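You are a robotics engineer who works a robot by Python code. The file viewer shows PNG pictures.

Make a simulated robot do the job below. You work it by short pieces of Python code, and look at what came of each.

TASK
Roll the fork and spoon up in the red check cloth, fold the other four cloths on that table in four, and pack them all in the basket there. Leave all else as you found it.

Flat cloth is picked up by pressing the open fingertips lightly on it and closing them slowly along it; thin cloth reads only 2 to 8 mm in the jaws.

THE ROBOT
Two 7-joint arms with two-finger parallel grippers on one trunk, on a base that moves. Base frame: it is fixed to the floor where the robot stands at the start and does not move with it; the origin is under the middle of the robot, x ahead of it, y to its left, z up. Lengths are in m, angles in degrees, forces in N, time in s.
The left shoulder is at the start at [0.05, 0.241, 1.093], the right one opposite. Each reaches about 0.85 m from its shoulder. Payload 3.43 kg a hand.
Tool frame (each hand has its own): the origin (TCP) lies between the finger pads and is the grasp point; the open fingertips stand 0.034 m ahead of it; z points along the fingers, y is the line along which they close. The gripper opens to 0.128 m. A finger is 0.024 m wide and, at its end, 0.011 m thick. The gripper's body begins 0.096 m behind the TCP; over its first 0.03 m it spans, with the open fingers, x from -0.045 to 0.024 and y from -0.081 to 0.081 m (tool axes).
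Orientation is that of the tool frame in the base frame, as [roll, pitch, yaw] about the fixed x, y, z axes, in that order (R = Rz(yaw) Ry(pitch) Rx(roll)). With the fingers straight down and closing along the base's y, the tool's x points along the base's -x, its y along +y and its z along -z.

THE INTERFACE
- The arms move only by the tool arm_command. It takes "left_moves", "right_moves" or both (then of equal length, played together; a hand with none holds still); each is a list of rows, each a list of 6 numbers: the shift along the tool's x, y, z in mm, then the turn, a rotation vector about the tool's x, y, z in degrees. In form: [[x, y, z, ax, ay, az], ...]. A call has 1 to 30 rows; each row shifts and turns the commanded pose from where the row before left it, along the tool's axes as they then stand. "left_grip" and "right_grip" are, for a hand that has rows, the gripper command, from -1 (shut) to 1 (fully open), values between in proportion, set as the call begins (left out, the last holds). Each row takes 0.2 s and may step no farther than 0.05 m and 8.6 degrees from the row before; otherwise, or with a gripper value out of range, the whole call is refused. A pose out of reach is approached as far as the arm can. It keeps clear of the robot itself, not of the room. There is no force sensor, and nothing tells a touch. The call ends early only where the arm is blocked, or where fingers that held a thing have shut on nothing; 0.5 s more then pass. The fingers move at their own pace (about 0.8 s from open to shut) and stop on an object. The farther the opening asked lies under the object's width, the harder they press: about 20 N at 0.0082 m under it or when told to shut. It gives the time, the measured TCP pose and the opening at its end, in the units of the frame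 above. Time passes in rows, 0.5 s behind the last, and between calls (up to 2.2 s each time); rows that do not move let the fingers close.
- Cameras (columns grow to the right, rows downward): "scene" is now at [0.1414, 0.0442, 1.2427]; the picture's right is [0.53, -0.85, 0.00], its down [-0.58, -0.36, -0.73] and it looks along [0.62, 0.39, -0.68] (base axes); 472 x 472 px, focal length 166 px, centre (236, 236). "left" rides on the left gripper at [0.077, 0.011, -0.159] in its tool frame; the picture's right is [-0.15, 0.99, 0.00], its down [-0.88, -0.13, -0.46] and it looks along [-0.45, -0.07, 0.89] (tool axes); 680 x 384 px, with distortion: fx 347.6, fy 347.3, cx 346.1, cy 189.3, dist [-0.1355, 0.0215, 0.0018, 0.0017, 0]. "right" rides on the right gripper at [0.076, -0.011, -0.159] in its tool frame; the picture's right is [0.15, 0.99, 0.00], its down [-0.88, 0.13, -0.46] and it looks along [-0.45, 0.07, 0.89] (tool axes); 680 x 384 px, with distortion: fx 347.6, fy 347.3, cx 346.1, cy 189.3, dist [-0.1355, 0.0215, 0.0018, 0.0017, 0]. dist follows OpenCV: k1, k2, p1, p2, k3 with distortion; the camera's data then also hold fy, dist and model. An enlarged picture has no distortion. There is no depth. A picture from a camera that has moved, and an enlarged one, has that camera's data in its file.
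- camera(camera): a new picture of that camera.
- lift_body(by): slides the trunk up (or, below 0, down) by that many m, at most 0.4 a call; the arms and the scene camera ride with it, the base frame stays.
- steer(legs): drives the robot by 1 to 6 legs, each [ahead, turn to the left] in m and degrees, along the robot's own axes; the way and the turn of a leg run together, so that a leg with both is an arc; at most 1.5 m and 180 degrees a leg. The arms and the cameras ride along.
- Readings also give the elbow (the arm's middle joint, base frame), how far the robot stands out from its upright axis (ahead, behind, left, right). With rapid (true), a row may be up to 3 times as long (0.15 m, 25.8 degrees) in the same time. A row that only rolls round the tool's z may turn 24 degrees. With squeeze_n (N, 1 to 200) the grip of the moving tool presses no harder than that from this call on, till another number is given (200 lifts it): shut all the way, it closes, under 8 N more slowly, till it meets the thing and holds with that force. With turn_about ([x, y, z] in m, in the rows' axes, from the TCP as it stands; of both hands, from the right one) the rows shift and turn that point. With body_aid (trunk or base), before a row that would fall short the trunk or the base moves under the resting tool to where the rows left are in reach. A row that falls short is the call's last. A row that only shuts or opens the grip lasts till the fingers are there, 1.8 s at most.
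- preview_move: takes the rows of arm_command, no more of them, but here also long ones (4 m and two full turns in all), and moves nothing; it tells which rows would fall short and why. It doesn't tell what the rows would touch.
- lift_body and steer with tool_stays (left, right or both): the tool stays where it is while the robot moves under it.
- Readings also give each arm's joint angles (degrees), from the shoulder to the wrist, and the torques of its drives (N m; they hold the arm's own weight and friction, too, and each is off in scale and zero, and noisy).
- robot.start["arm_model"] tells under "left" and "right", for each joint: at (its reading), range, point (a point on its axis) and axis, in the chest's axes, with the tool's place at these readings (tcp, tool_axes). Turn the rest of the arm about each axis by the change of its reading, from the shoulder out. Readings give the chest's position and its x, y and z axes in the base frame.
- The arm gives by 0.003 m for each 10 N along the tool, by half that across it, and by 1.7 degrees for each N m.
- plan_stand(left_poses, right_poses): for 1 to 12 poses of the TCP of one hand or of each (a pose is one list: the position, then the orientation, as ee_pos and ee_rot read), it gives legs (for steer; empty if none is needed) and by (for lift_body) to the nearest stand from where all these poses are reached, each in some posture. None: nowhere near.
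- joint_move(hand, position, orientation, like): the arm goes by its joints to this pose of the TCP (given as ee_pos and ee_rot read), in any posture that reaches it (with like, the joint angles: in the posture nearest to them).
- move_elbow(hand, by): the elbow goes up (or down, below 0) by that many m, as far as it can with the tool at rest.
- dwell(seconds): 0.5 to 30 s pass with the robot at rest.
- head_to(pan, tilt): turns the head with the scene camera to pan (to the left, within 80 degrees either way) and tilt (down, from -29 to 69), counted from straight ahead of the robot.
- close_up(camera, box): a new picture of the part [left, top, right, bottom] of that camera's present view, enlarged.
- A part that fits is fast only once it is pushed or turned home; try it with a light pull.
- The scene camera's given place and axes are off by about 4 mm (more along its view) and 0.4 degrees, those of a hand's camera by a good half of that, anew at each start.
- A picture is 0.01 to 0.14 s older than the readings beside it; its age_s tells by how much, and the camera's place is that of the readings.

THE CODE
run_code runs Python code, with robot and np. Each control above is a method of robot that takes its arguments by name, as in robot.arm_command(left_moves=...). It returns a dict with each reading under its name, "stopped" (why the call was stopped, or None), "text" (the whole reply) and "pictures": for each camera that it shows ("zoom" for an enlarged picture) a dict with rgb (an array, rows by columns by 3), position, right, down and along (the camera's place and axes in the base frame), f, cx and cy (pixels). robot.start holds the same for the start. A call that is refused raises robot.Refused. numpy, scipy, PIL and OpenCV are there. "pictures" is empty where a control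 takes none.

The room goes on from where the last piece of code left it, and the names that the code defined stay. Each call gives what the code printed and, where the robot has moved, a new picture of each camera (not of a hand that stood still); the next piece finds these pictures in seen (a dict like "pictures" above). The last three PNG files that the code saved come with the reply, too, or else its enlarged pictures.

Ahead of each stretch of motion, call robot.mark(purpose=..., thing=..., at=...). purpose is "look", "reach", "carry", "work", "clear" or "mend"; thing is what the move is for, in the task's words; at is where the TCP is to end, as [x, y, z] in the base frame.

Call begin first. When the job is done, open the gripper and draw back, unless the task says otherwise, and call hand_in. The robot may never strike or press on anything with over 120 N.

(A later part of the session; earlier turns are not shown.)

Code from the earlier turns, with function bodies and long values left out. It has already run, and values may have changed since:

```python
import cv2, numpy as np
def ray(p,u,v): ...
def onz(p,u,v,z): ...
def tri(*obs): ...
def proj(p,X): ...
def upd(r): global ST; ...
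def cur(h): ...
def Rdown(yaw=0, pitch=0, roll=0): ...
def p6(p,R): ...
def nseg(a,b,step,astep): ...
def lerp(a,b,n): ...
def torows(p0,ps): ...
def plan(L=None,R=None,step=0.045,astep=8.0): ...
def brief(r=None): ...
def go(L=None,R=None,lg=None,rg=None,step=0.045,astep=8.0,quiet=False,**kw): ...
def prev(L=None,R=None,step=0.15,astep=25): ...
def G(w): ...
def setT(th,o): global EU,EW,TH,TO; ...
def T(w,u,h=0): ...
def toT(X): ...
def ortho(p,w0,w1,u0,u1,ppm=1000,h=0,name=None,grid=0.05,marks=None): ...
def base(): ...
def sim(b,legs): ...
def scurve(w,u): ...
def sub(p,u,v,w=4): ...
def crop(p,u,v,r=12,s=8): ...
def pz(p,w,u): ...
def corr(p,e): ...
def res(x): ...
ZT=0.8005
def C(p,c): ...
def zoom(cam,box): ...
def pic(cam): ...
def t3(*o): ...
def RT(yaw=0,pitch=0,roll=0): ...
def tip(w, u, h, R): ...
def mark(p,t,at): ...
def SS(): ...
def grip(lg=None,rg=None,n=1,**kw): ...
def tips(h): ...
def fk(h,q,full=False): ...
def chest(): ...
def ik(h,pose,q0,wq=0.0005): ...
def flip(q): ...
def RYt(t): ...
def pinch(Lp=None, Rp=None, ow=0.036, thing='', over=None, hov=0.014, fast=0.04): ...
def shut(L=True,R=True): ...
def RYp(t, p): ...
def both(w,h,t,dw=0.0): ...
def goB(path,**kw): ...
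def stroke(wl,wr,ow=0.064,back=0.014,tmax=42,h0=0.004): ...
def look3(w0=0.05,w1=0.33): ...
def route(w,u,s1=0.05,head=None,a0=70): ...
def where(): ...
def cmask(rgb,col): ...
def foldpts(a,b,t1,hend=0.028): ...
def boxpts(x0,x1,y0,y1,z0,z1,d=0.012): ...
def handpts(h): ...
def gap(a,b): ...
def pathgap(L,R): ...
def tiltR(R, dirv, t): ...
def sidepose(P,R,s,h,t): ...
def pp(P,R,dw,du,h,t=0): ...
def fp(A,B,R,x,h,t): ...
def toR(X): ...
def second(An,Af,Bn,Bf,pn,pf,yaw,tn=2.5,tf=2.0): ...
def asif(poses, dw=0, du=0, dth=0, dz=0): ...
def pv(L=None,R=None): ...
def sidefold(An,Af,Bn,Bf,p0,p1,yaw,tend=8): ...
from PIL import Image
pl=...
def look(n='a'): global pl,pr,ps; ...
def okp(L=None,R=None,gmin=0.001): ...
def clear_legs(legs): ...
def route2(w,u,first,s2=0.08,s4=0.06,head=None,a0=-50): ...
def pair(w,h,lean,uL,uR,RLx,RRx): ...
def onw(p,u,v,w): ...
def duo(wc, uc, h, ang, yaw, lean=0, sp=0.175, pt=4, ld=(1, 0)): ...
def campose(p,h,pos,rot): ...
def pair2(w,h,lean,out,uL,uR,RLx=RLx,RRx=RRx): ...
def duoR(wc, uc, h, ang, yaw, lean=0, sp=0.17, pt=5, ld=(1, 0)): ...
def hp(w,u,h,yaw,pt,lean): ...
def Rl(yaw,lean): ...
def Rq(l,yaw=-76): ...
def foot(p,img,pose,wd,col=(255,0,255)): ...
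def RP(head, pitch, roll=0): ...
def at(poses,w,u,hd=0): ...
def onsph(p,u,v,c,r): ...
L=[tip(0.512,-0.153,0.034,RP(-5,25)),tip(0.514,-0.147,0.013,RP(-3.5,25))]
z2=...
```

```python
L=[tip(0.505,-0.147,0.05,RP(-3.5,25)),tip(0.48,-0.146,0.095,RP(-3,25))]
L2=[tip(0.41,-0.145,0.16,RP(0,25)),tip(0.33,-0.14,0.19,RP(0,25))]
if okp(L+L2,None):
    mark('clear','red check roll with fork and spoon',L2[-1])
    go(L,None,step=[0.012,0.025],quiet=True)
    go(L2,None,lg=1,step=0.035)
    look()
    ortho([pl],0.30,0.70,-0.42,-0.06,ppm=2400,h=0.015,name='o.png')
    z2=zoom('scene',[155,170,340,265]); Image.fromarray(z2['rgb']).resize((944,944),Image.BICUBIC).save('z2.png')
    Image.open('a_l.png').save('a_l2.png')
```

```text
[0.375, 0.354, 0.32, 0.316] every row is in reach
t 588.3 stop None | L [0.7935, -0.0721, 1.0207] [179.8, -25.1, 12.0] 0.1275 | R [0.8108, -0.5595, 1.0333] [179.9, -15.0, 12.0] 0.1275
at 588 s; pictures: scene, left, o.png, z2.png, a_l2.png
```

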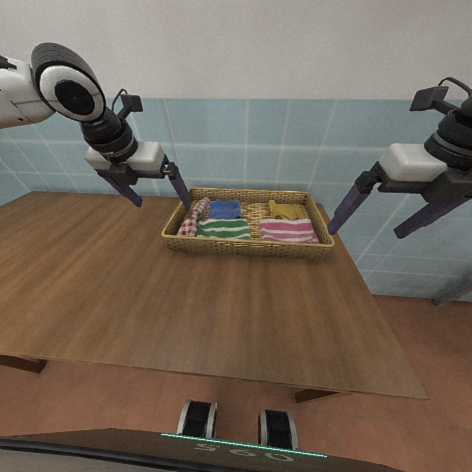

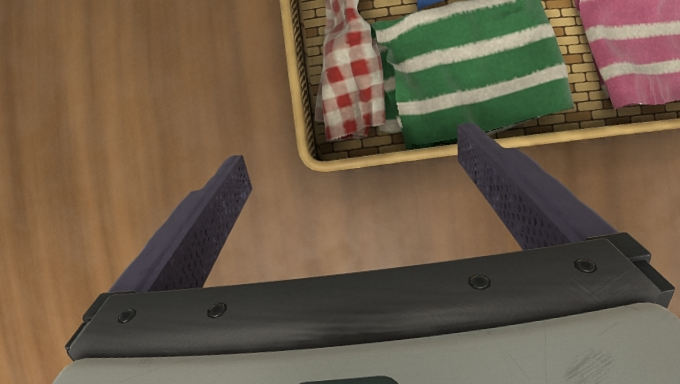

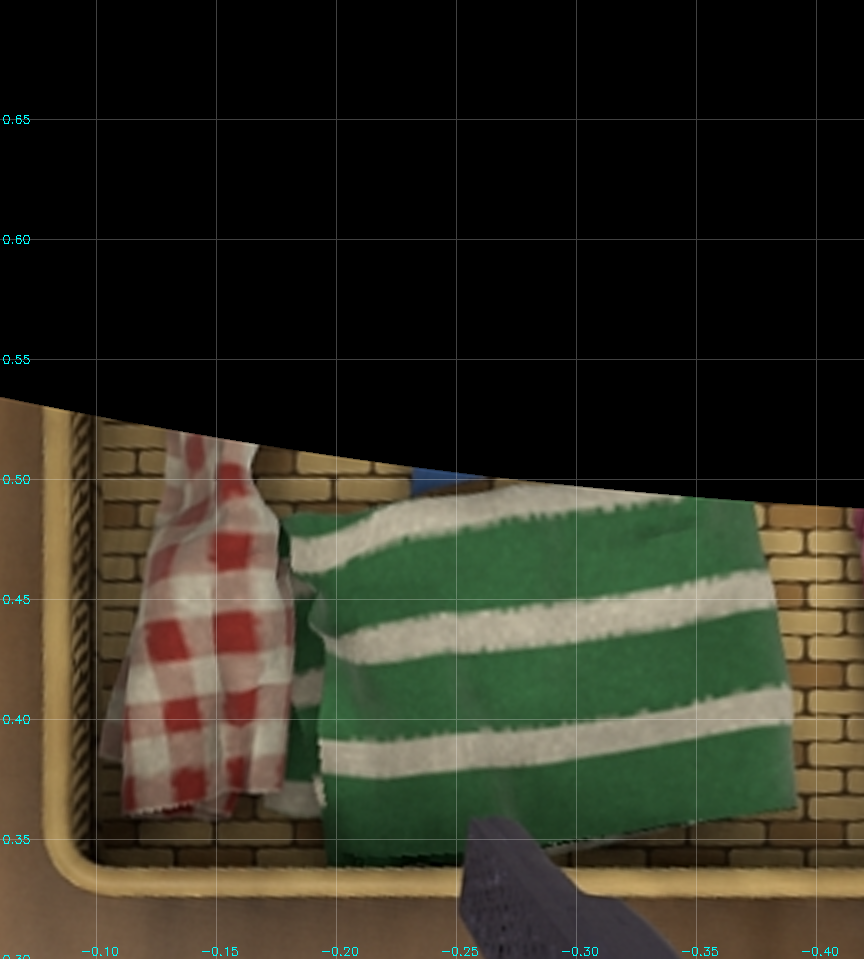

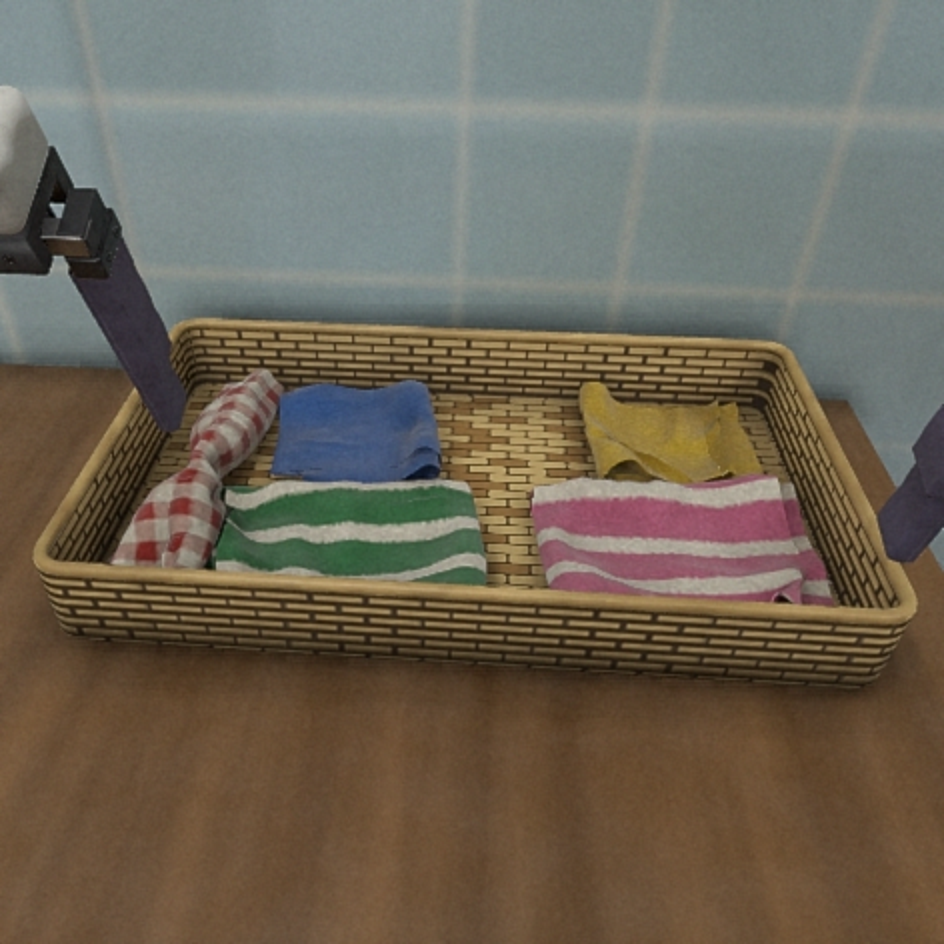

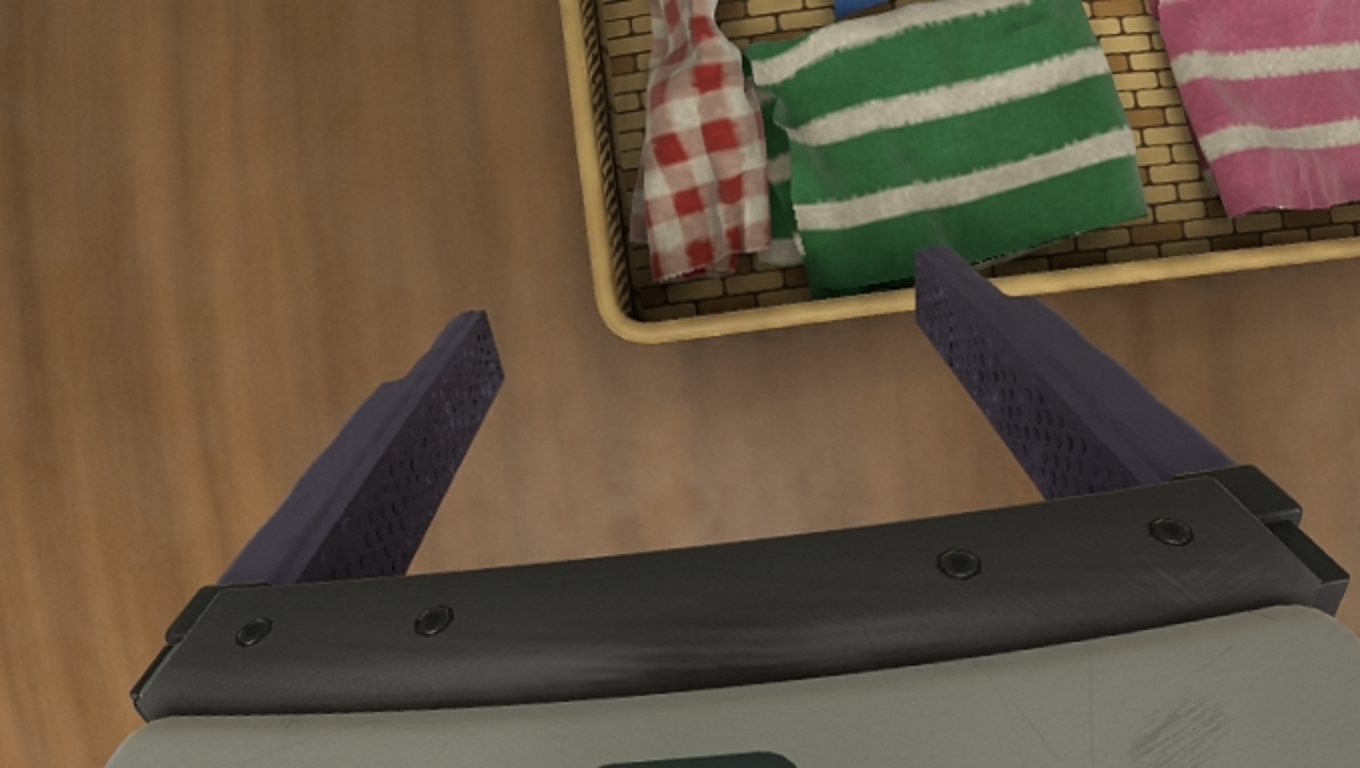

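```python
z2=zoom('scene',[160,180,235,255]); Image.fromarray(z2['rgb']).resize((944,944),Image.BICUBIC).save('z2.png')
z=zoom('left',[280,0,420,150]); Image.fromarray(np.clip(z['rgb']*1.4,0,255).astype(np.uint8)).resize((1360,768),Image.BICUBIC).save('z.png')
ps=pic('scene'); zz=zoom('scene',[0,170,236,400])
s0=robot.start['pictures']['scene']
a=ortho([s0],-0.05,0.75,-0.8,0.9,ppm=600,h=0.0,grid=0.1);b_=ortho([ps,zz],-0.05,0.75,-0.8,0.9,ppm=600,h=0.0,grid=0.1)
Image.fromarray(np.vstack([a,b_])).save('o.png');brief()
```

```text
t 588.3 stop None | L [0.7935, -0.0721, 1.0207] [179.8, -25.1, 12.0] 0.1275 | R [0.8108, -0.5595, 1.0333] [179.9, -15.0, 12.0] 0.1275
at 588 s; pictures: z2.png, z.png, o.png
```

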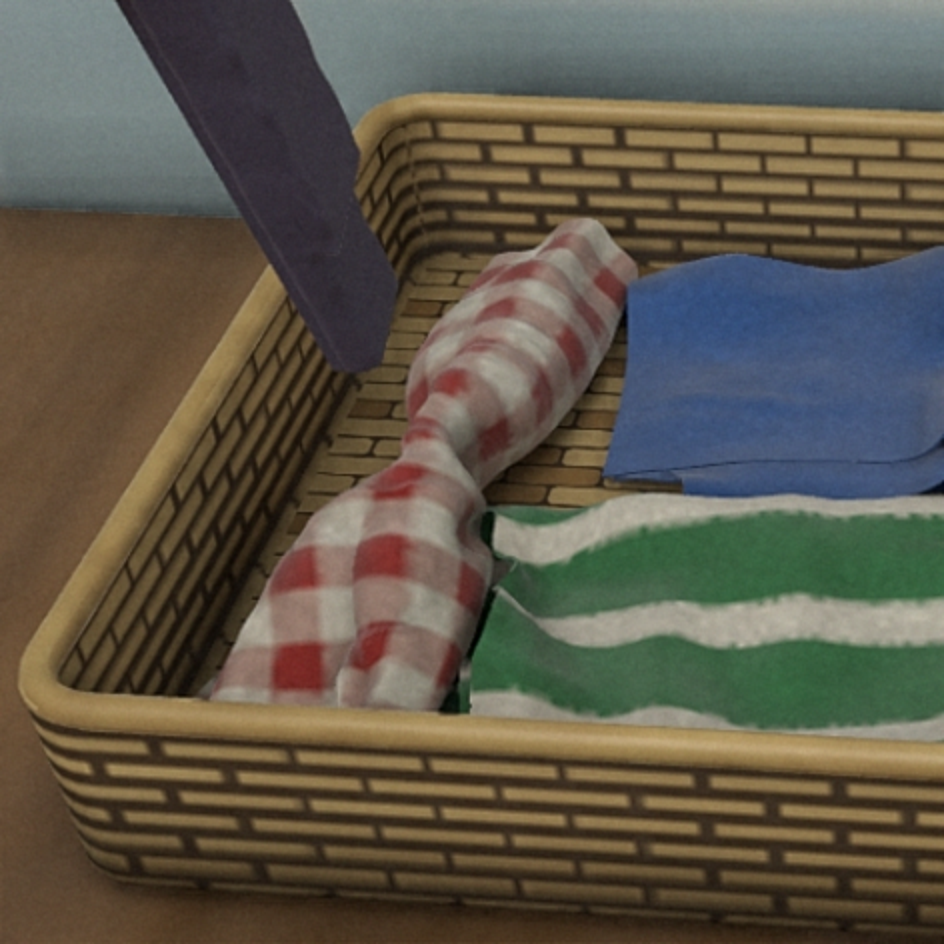

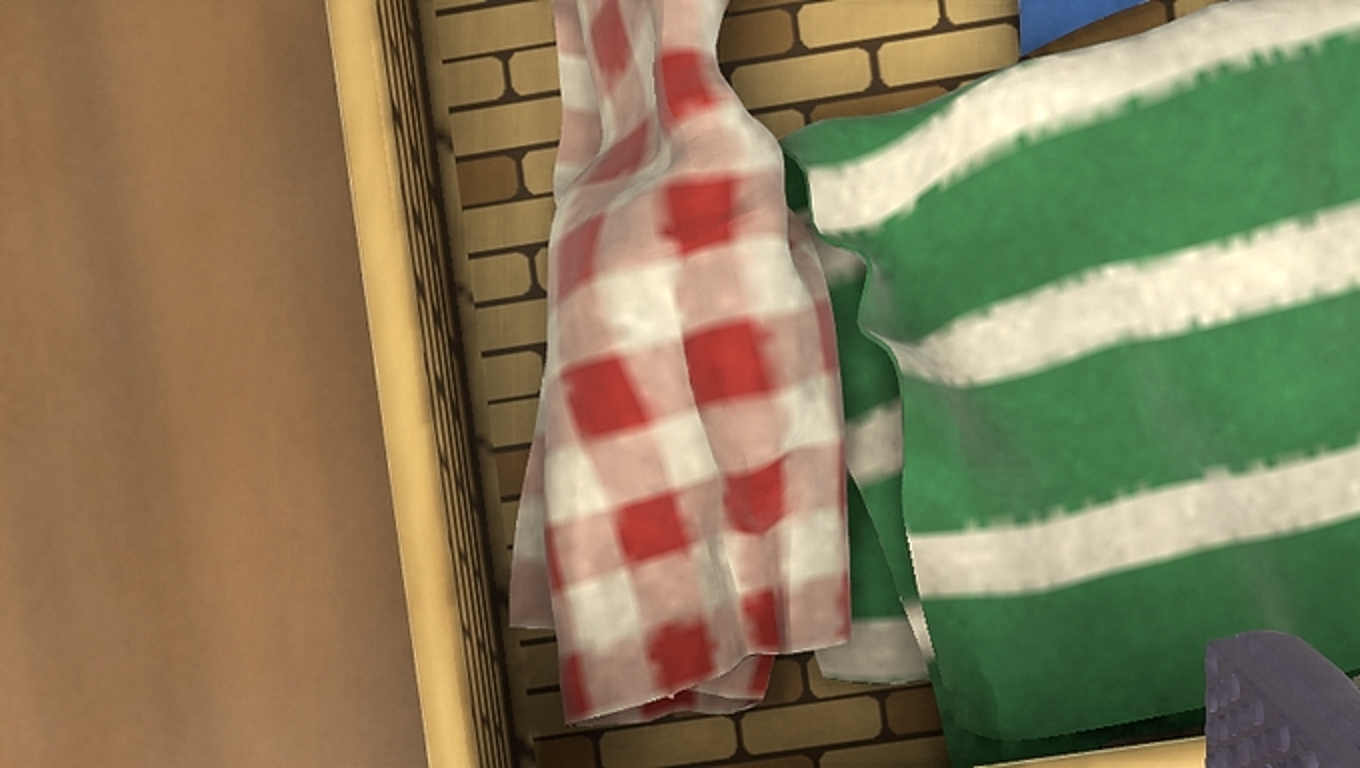

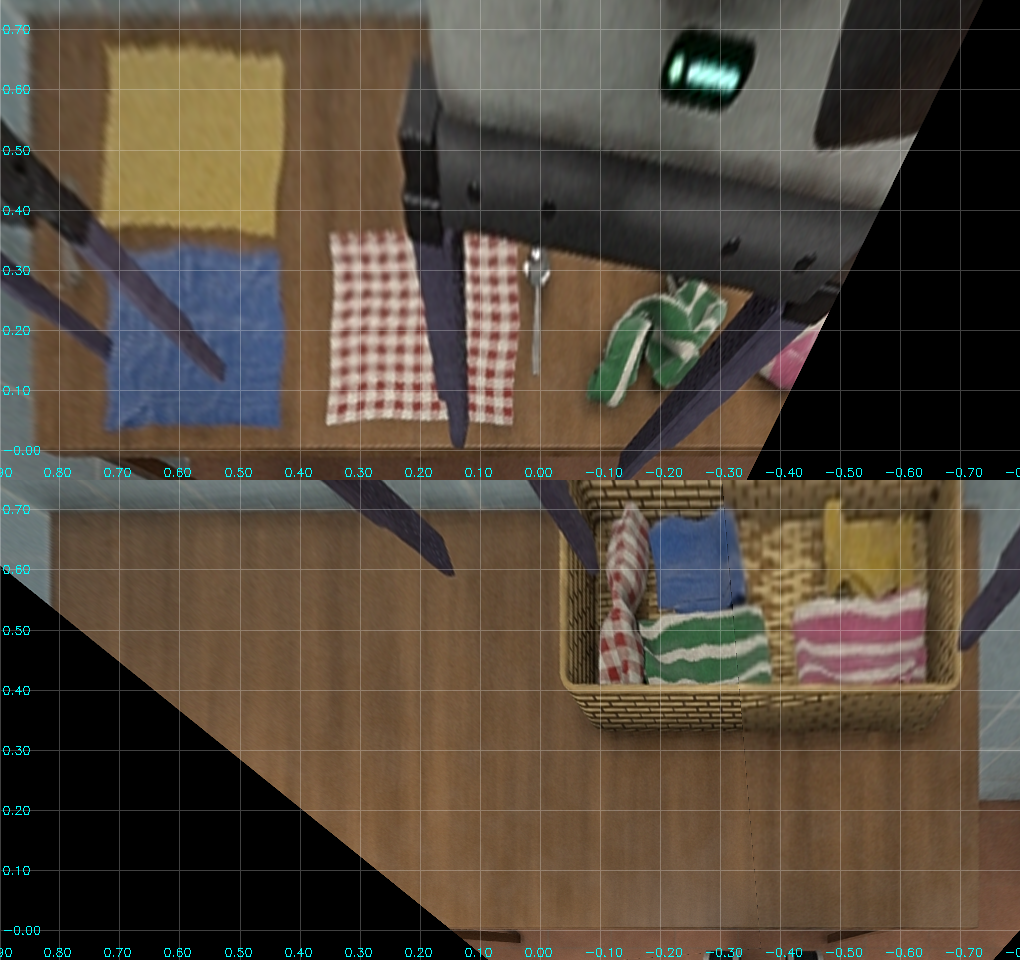

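Request:
hand_in()

```text
Handed in.
```

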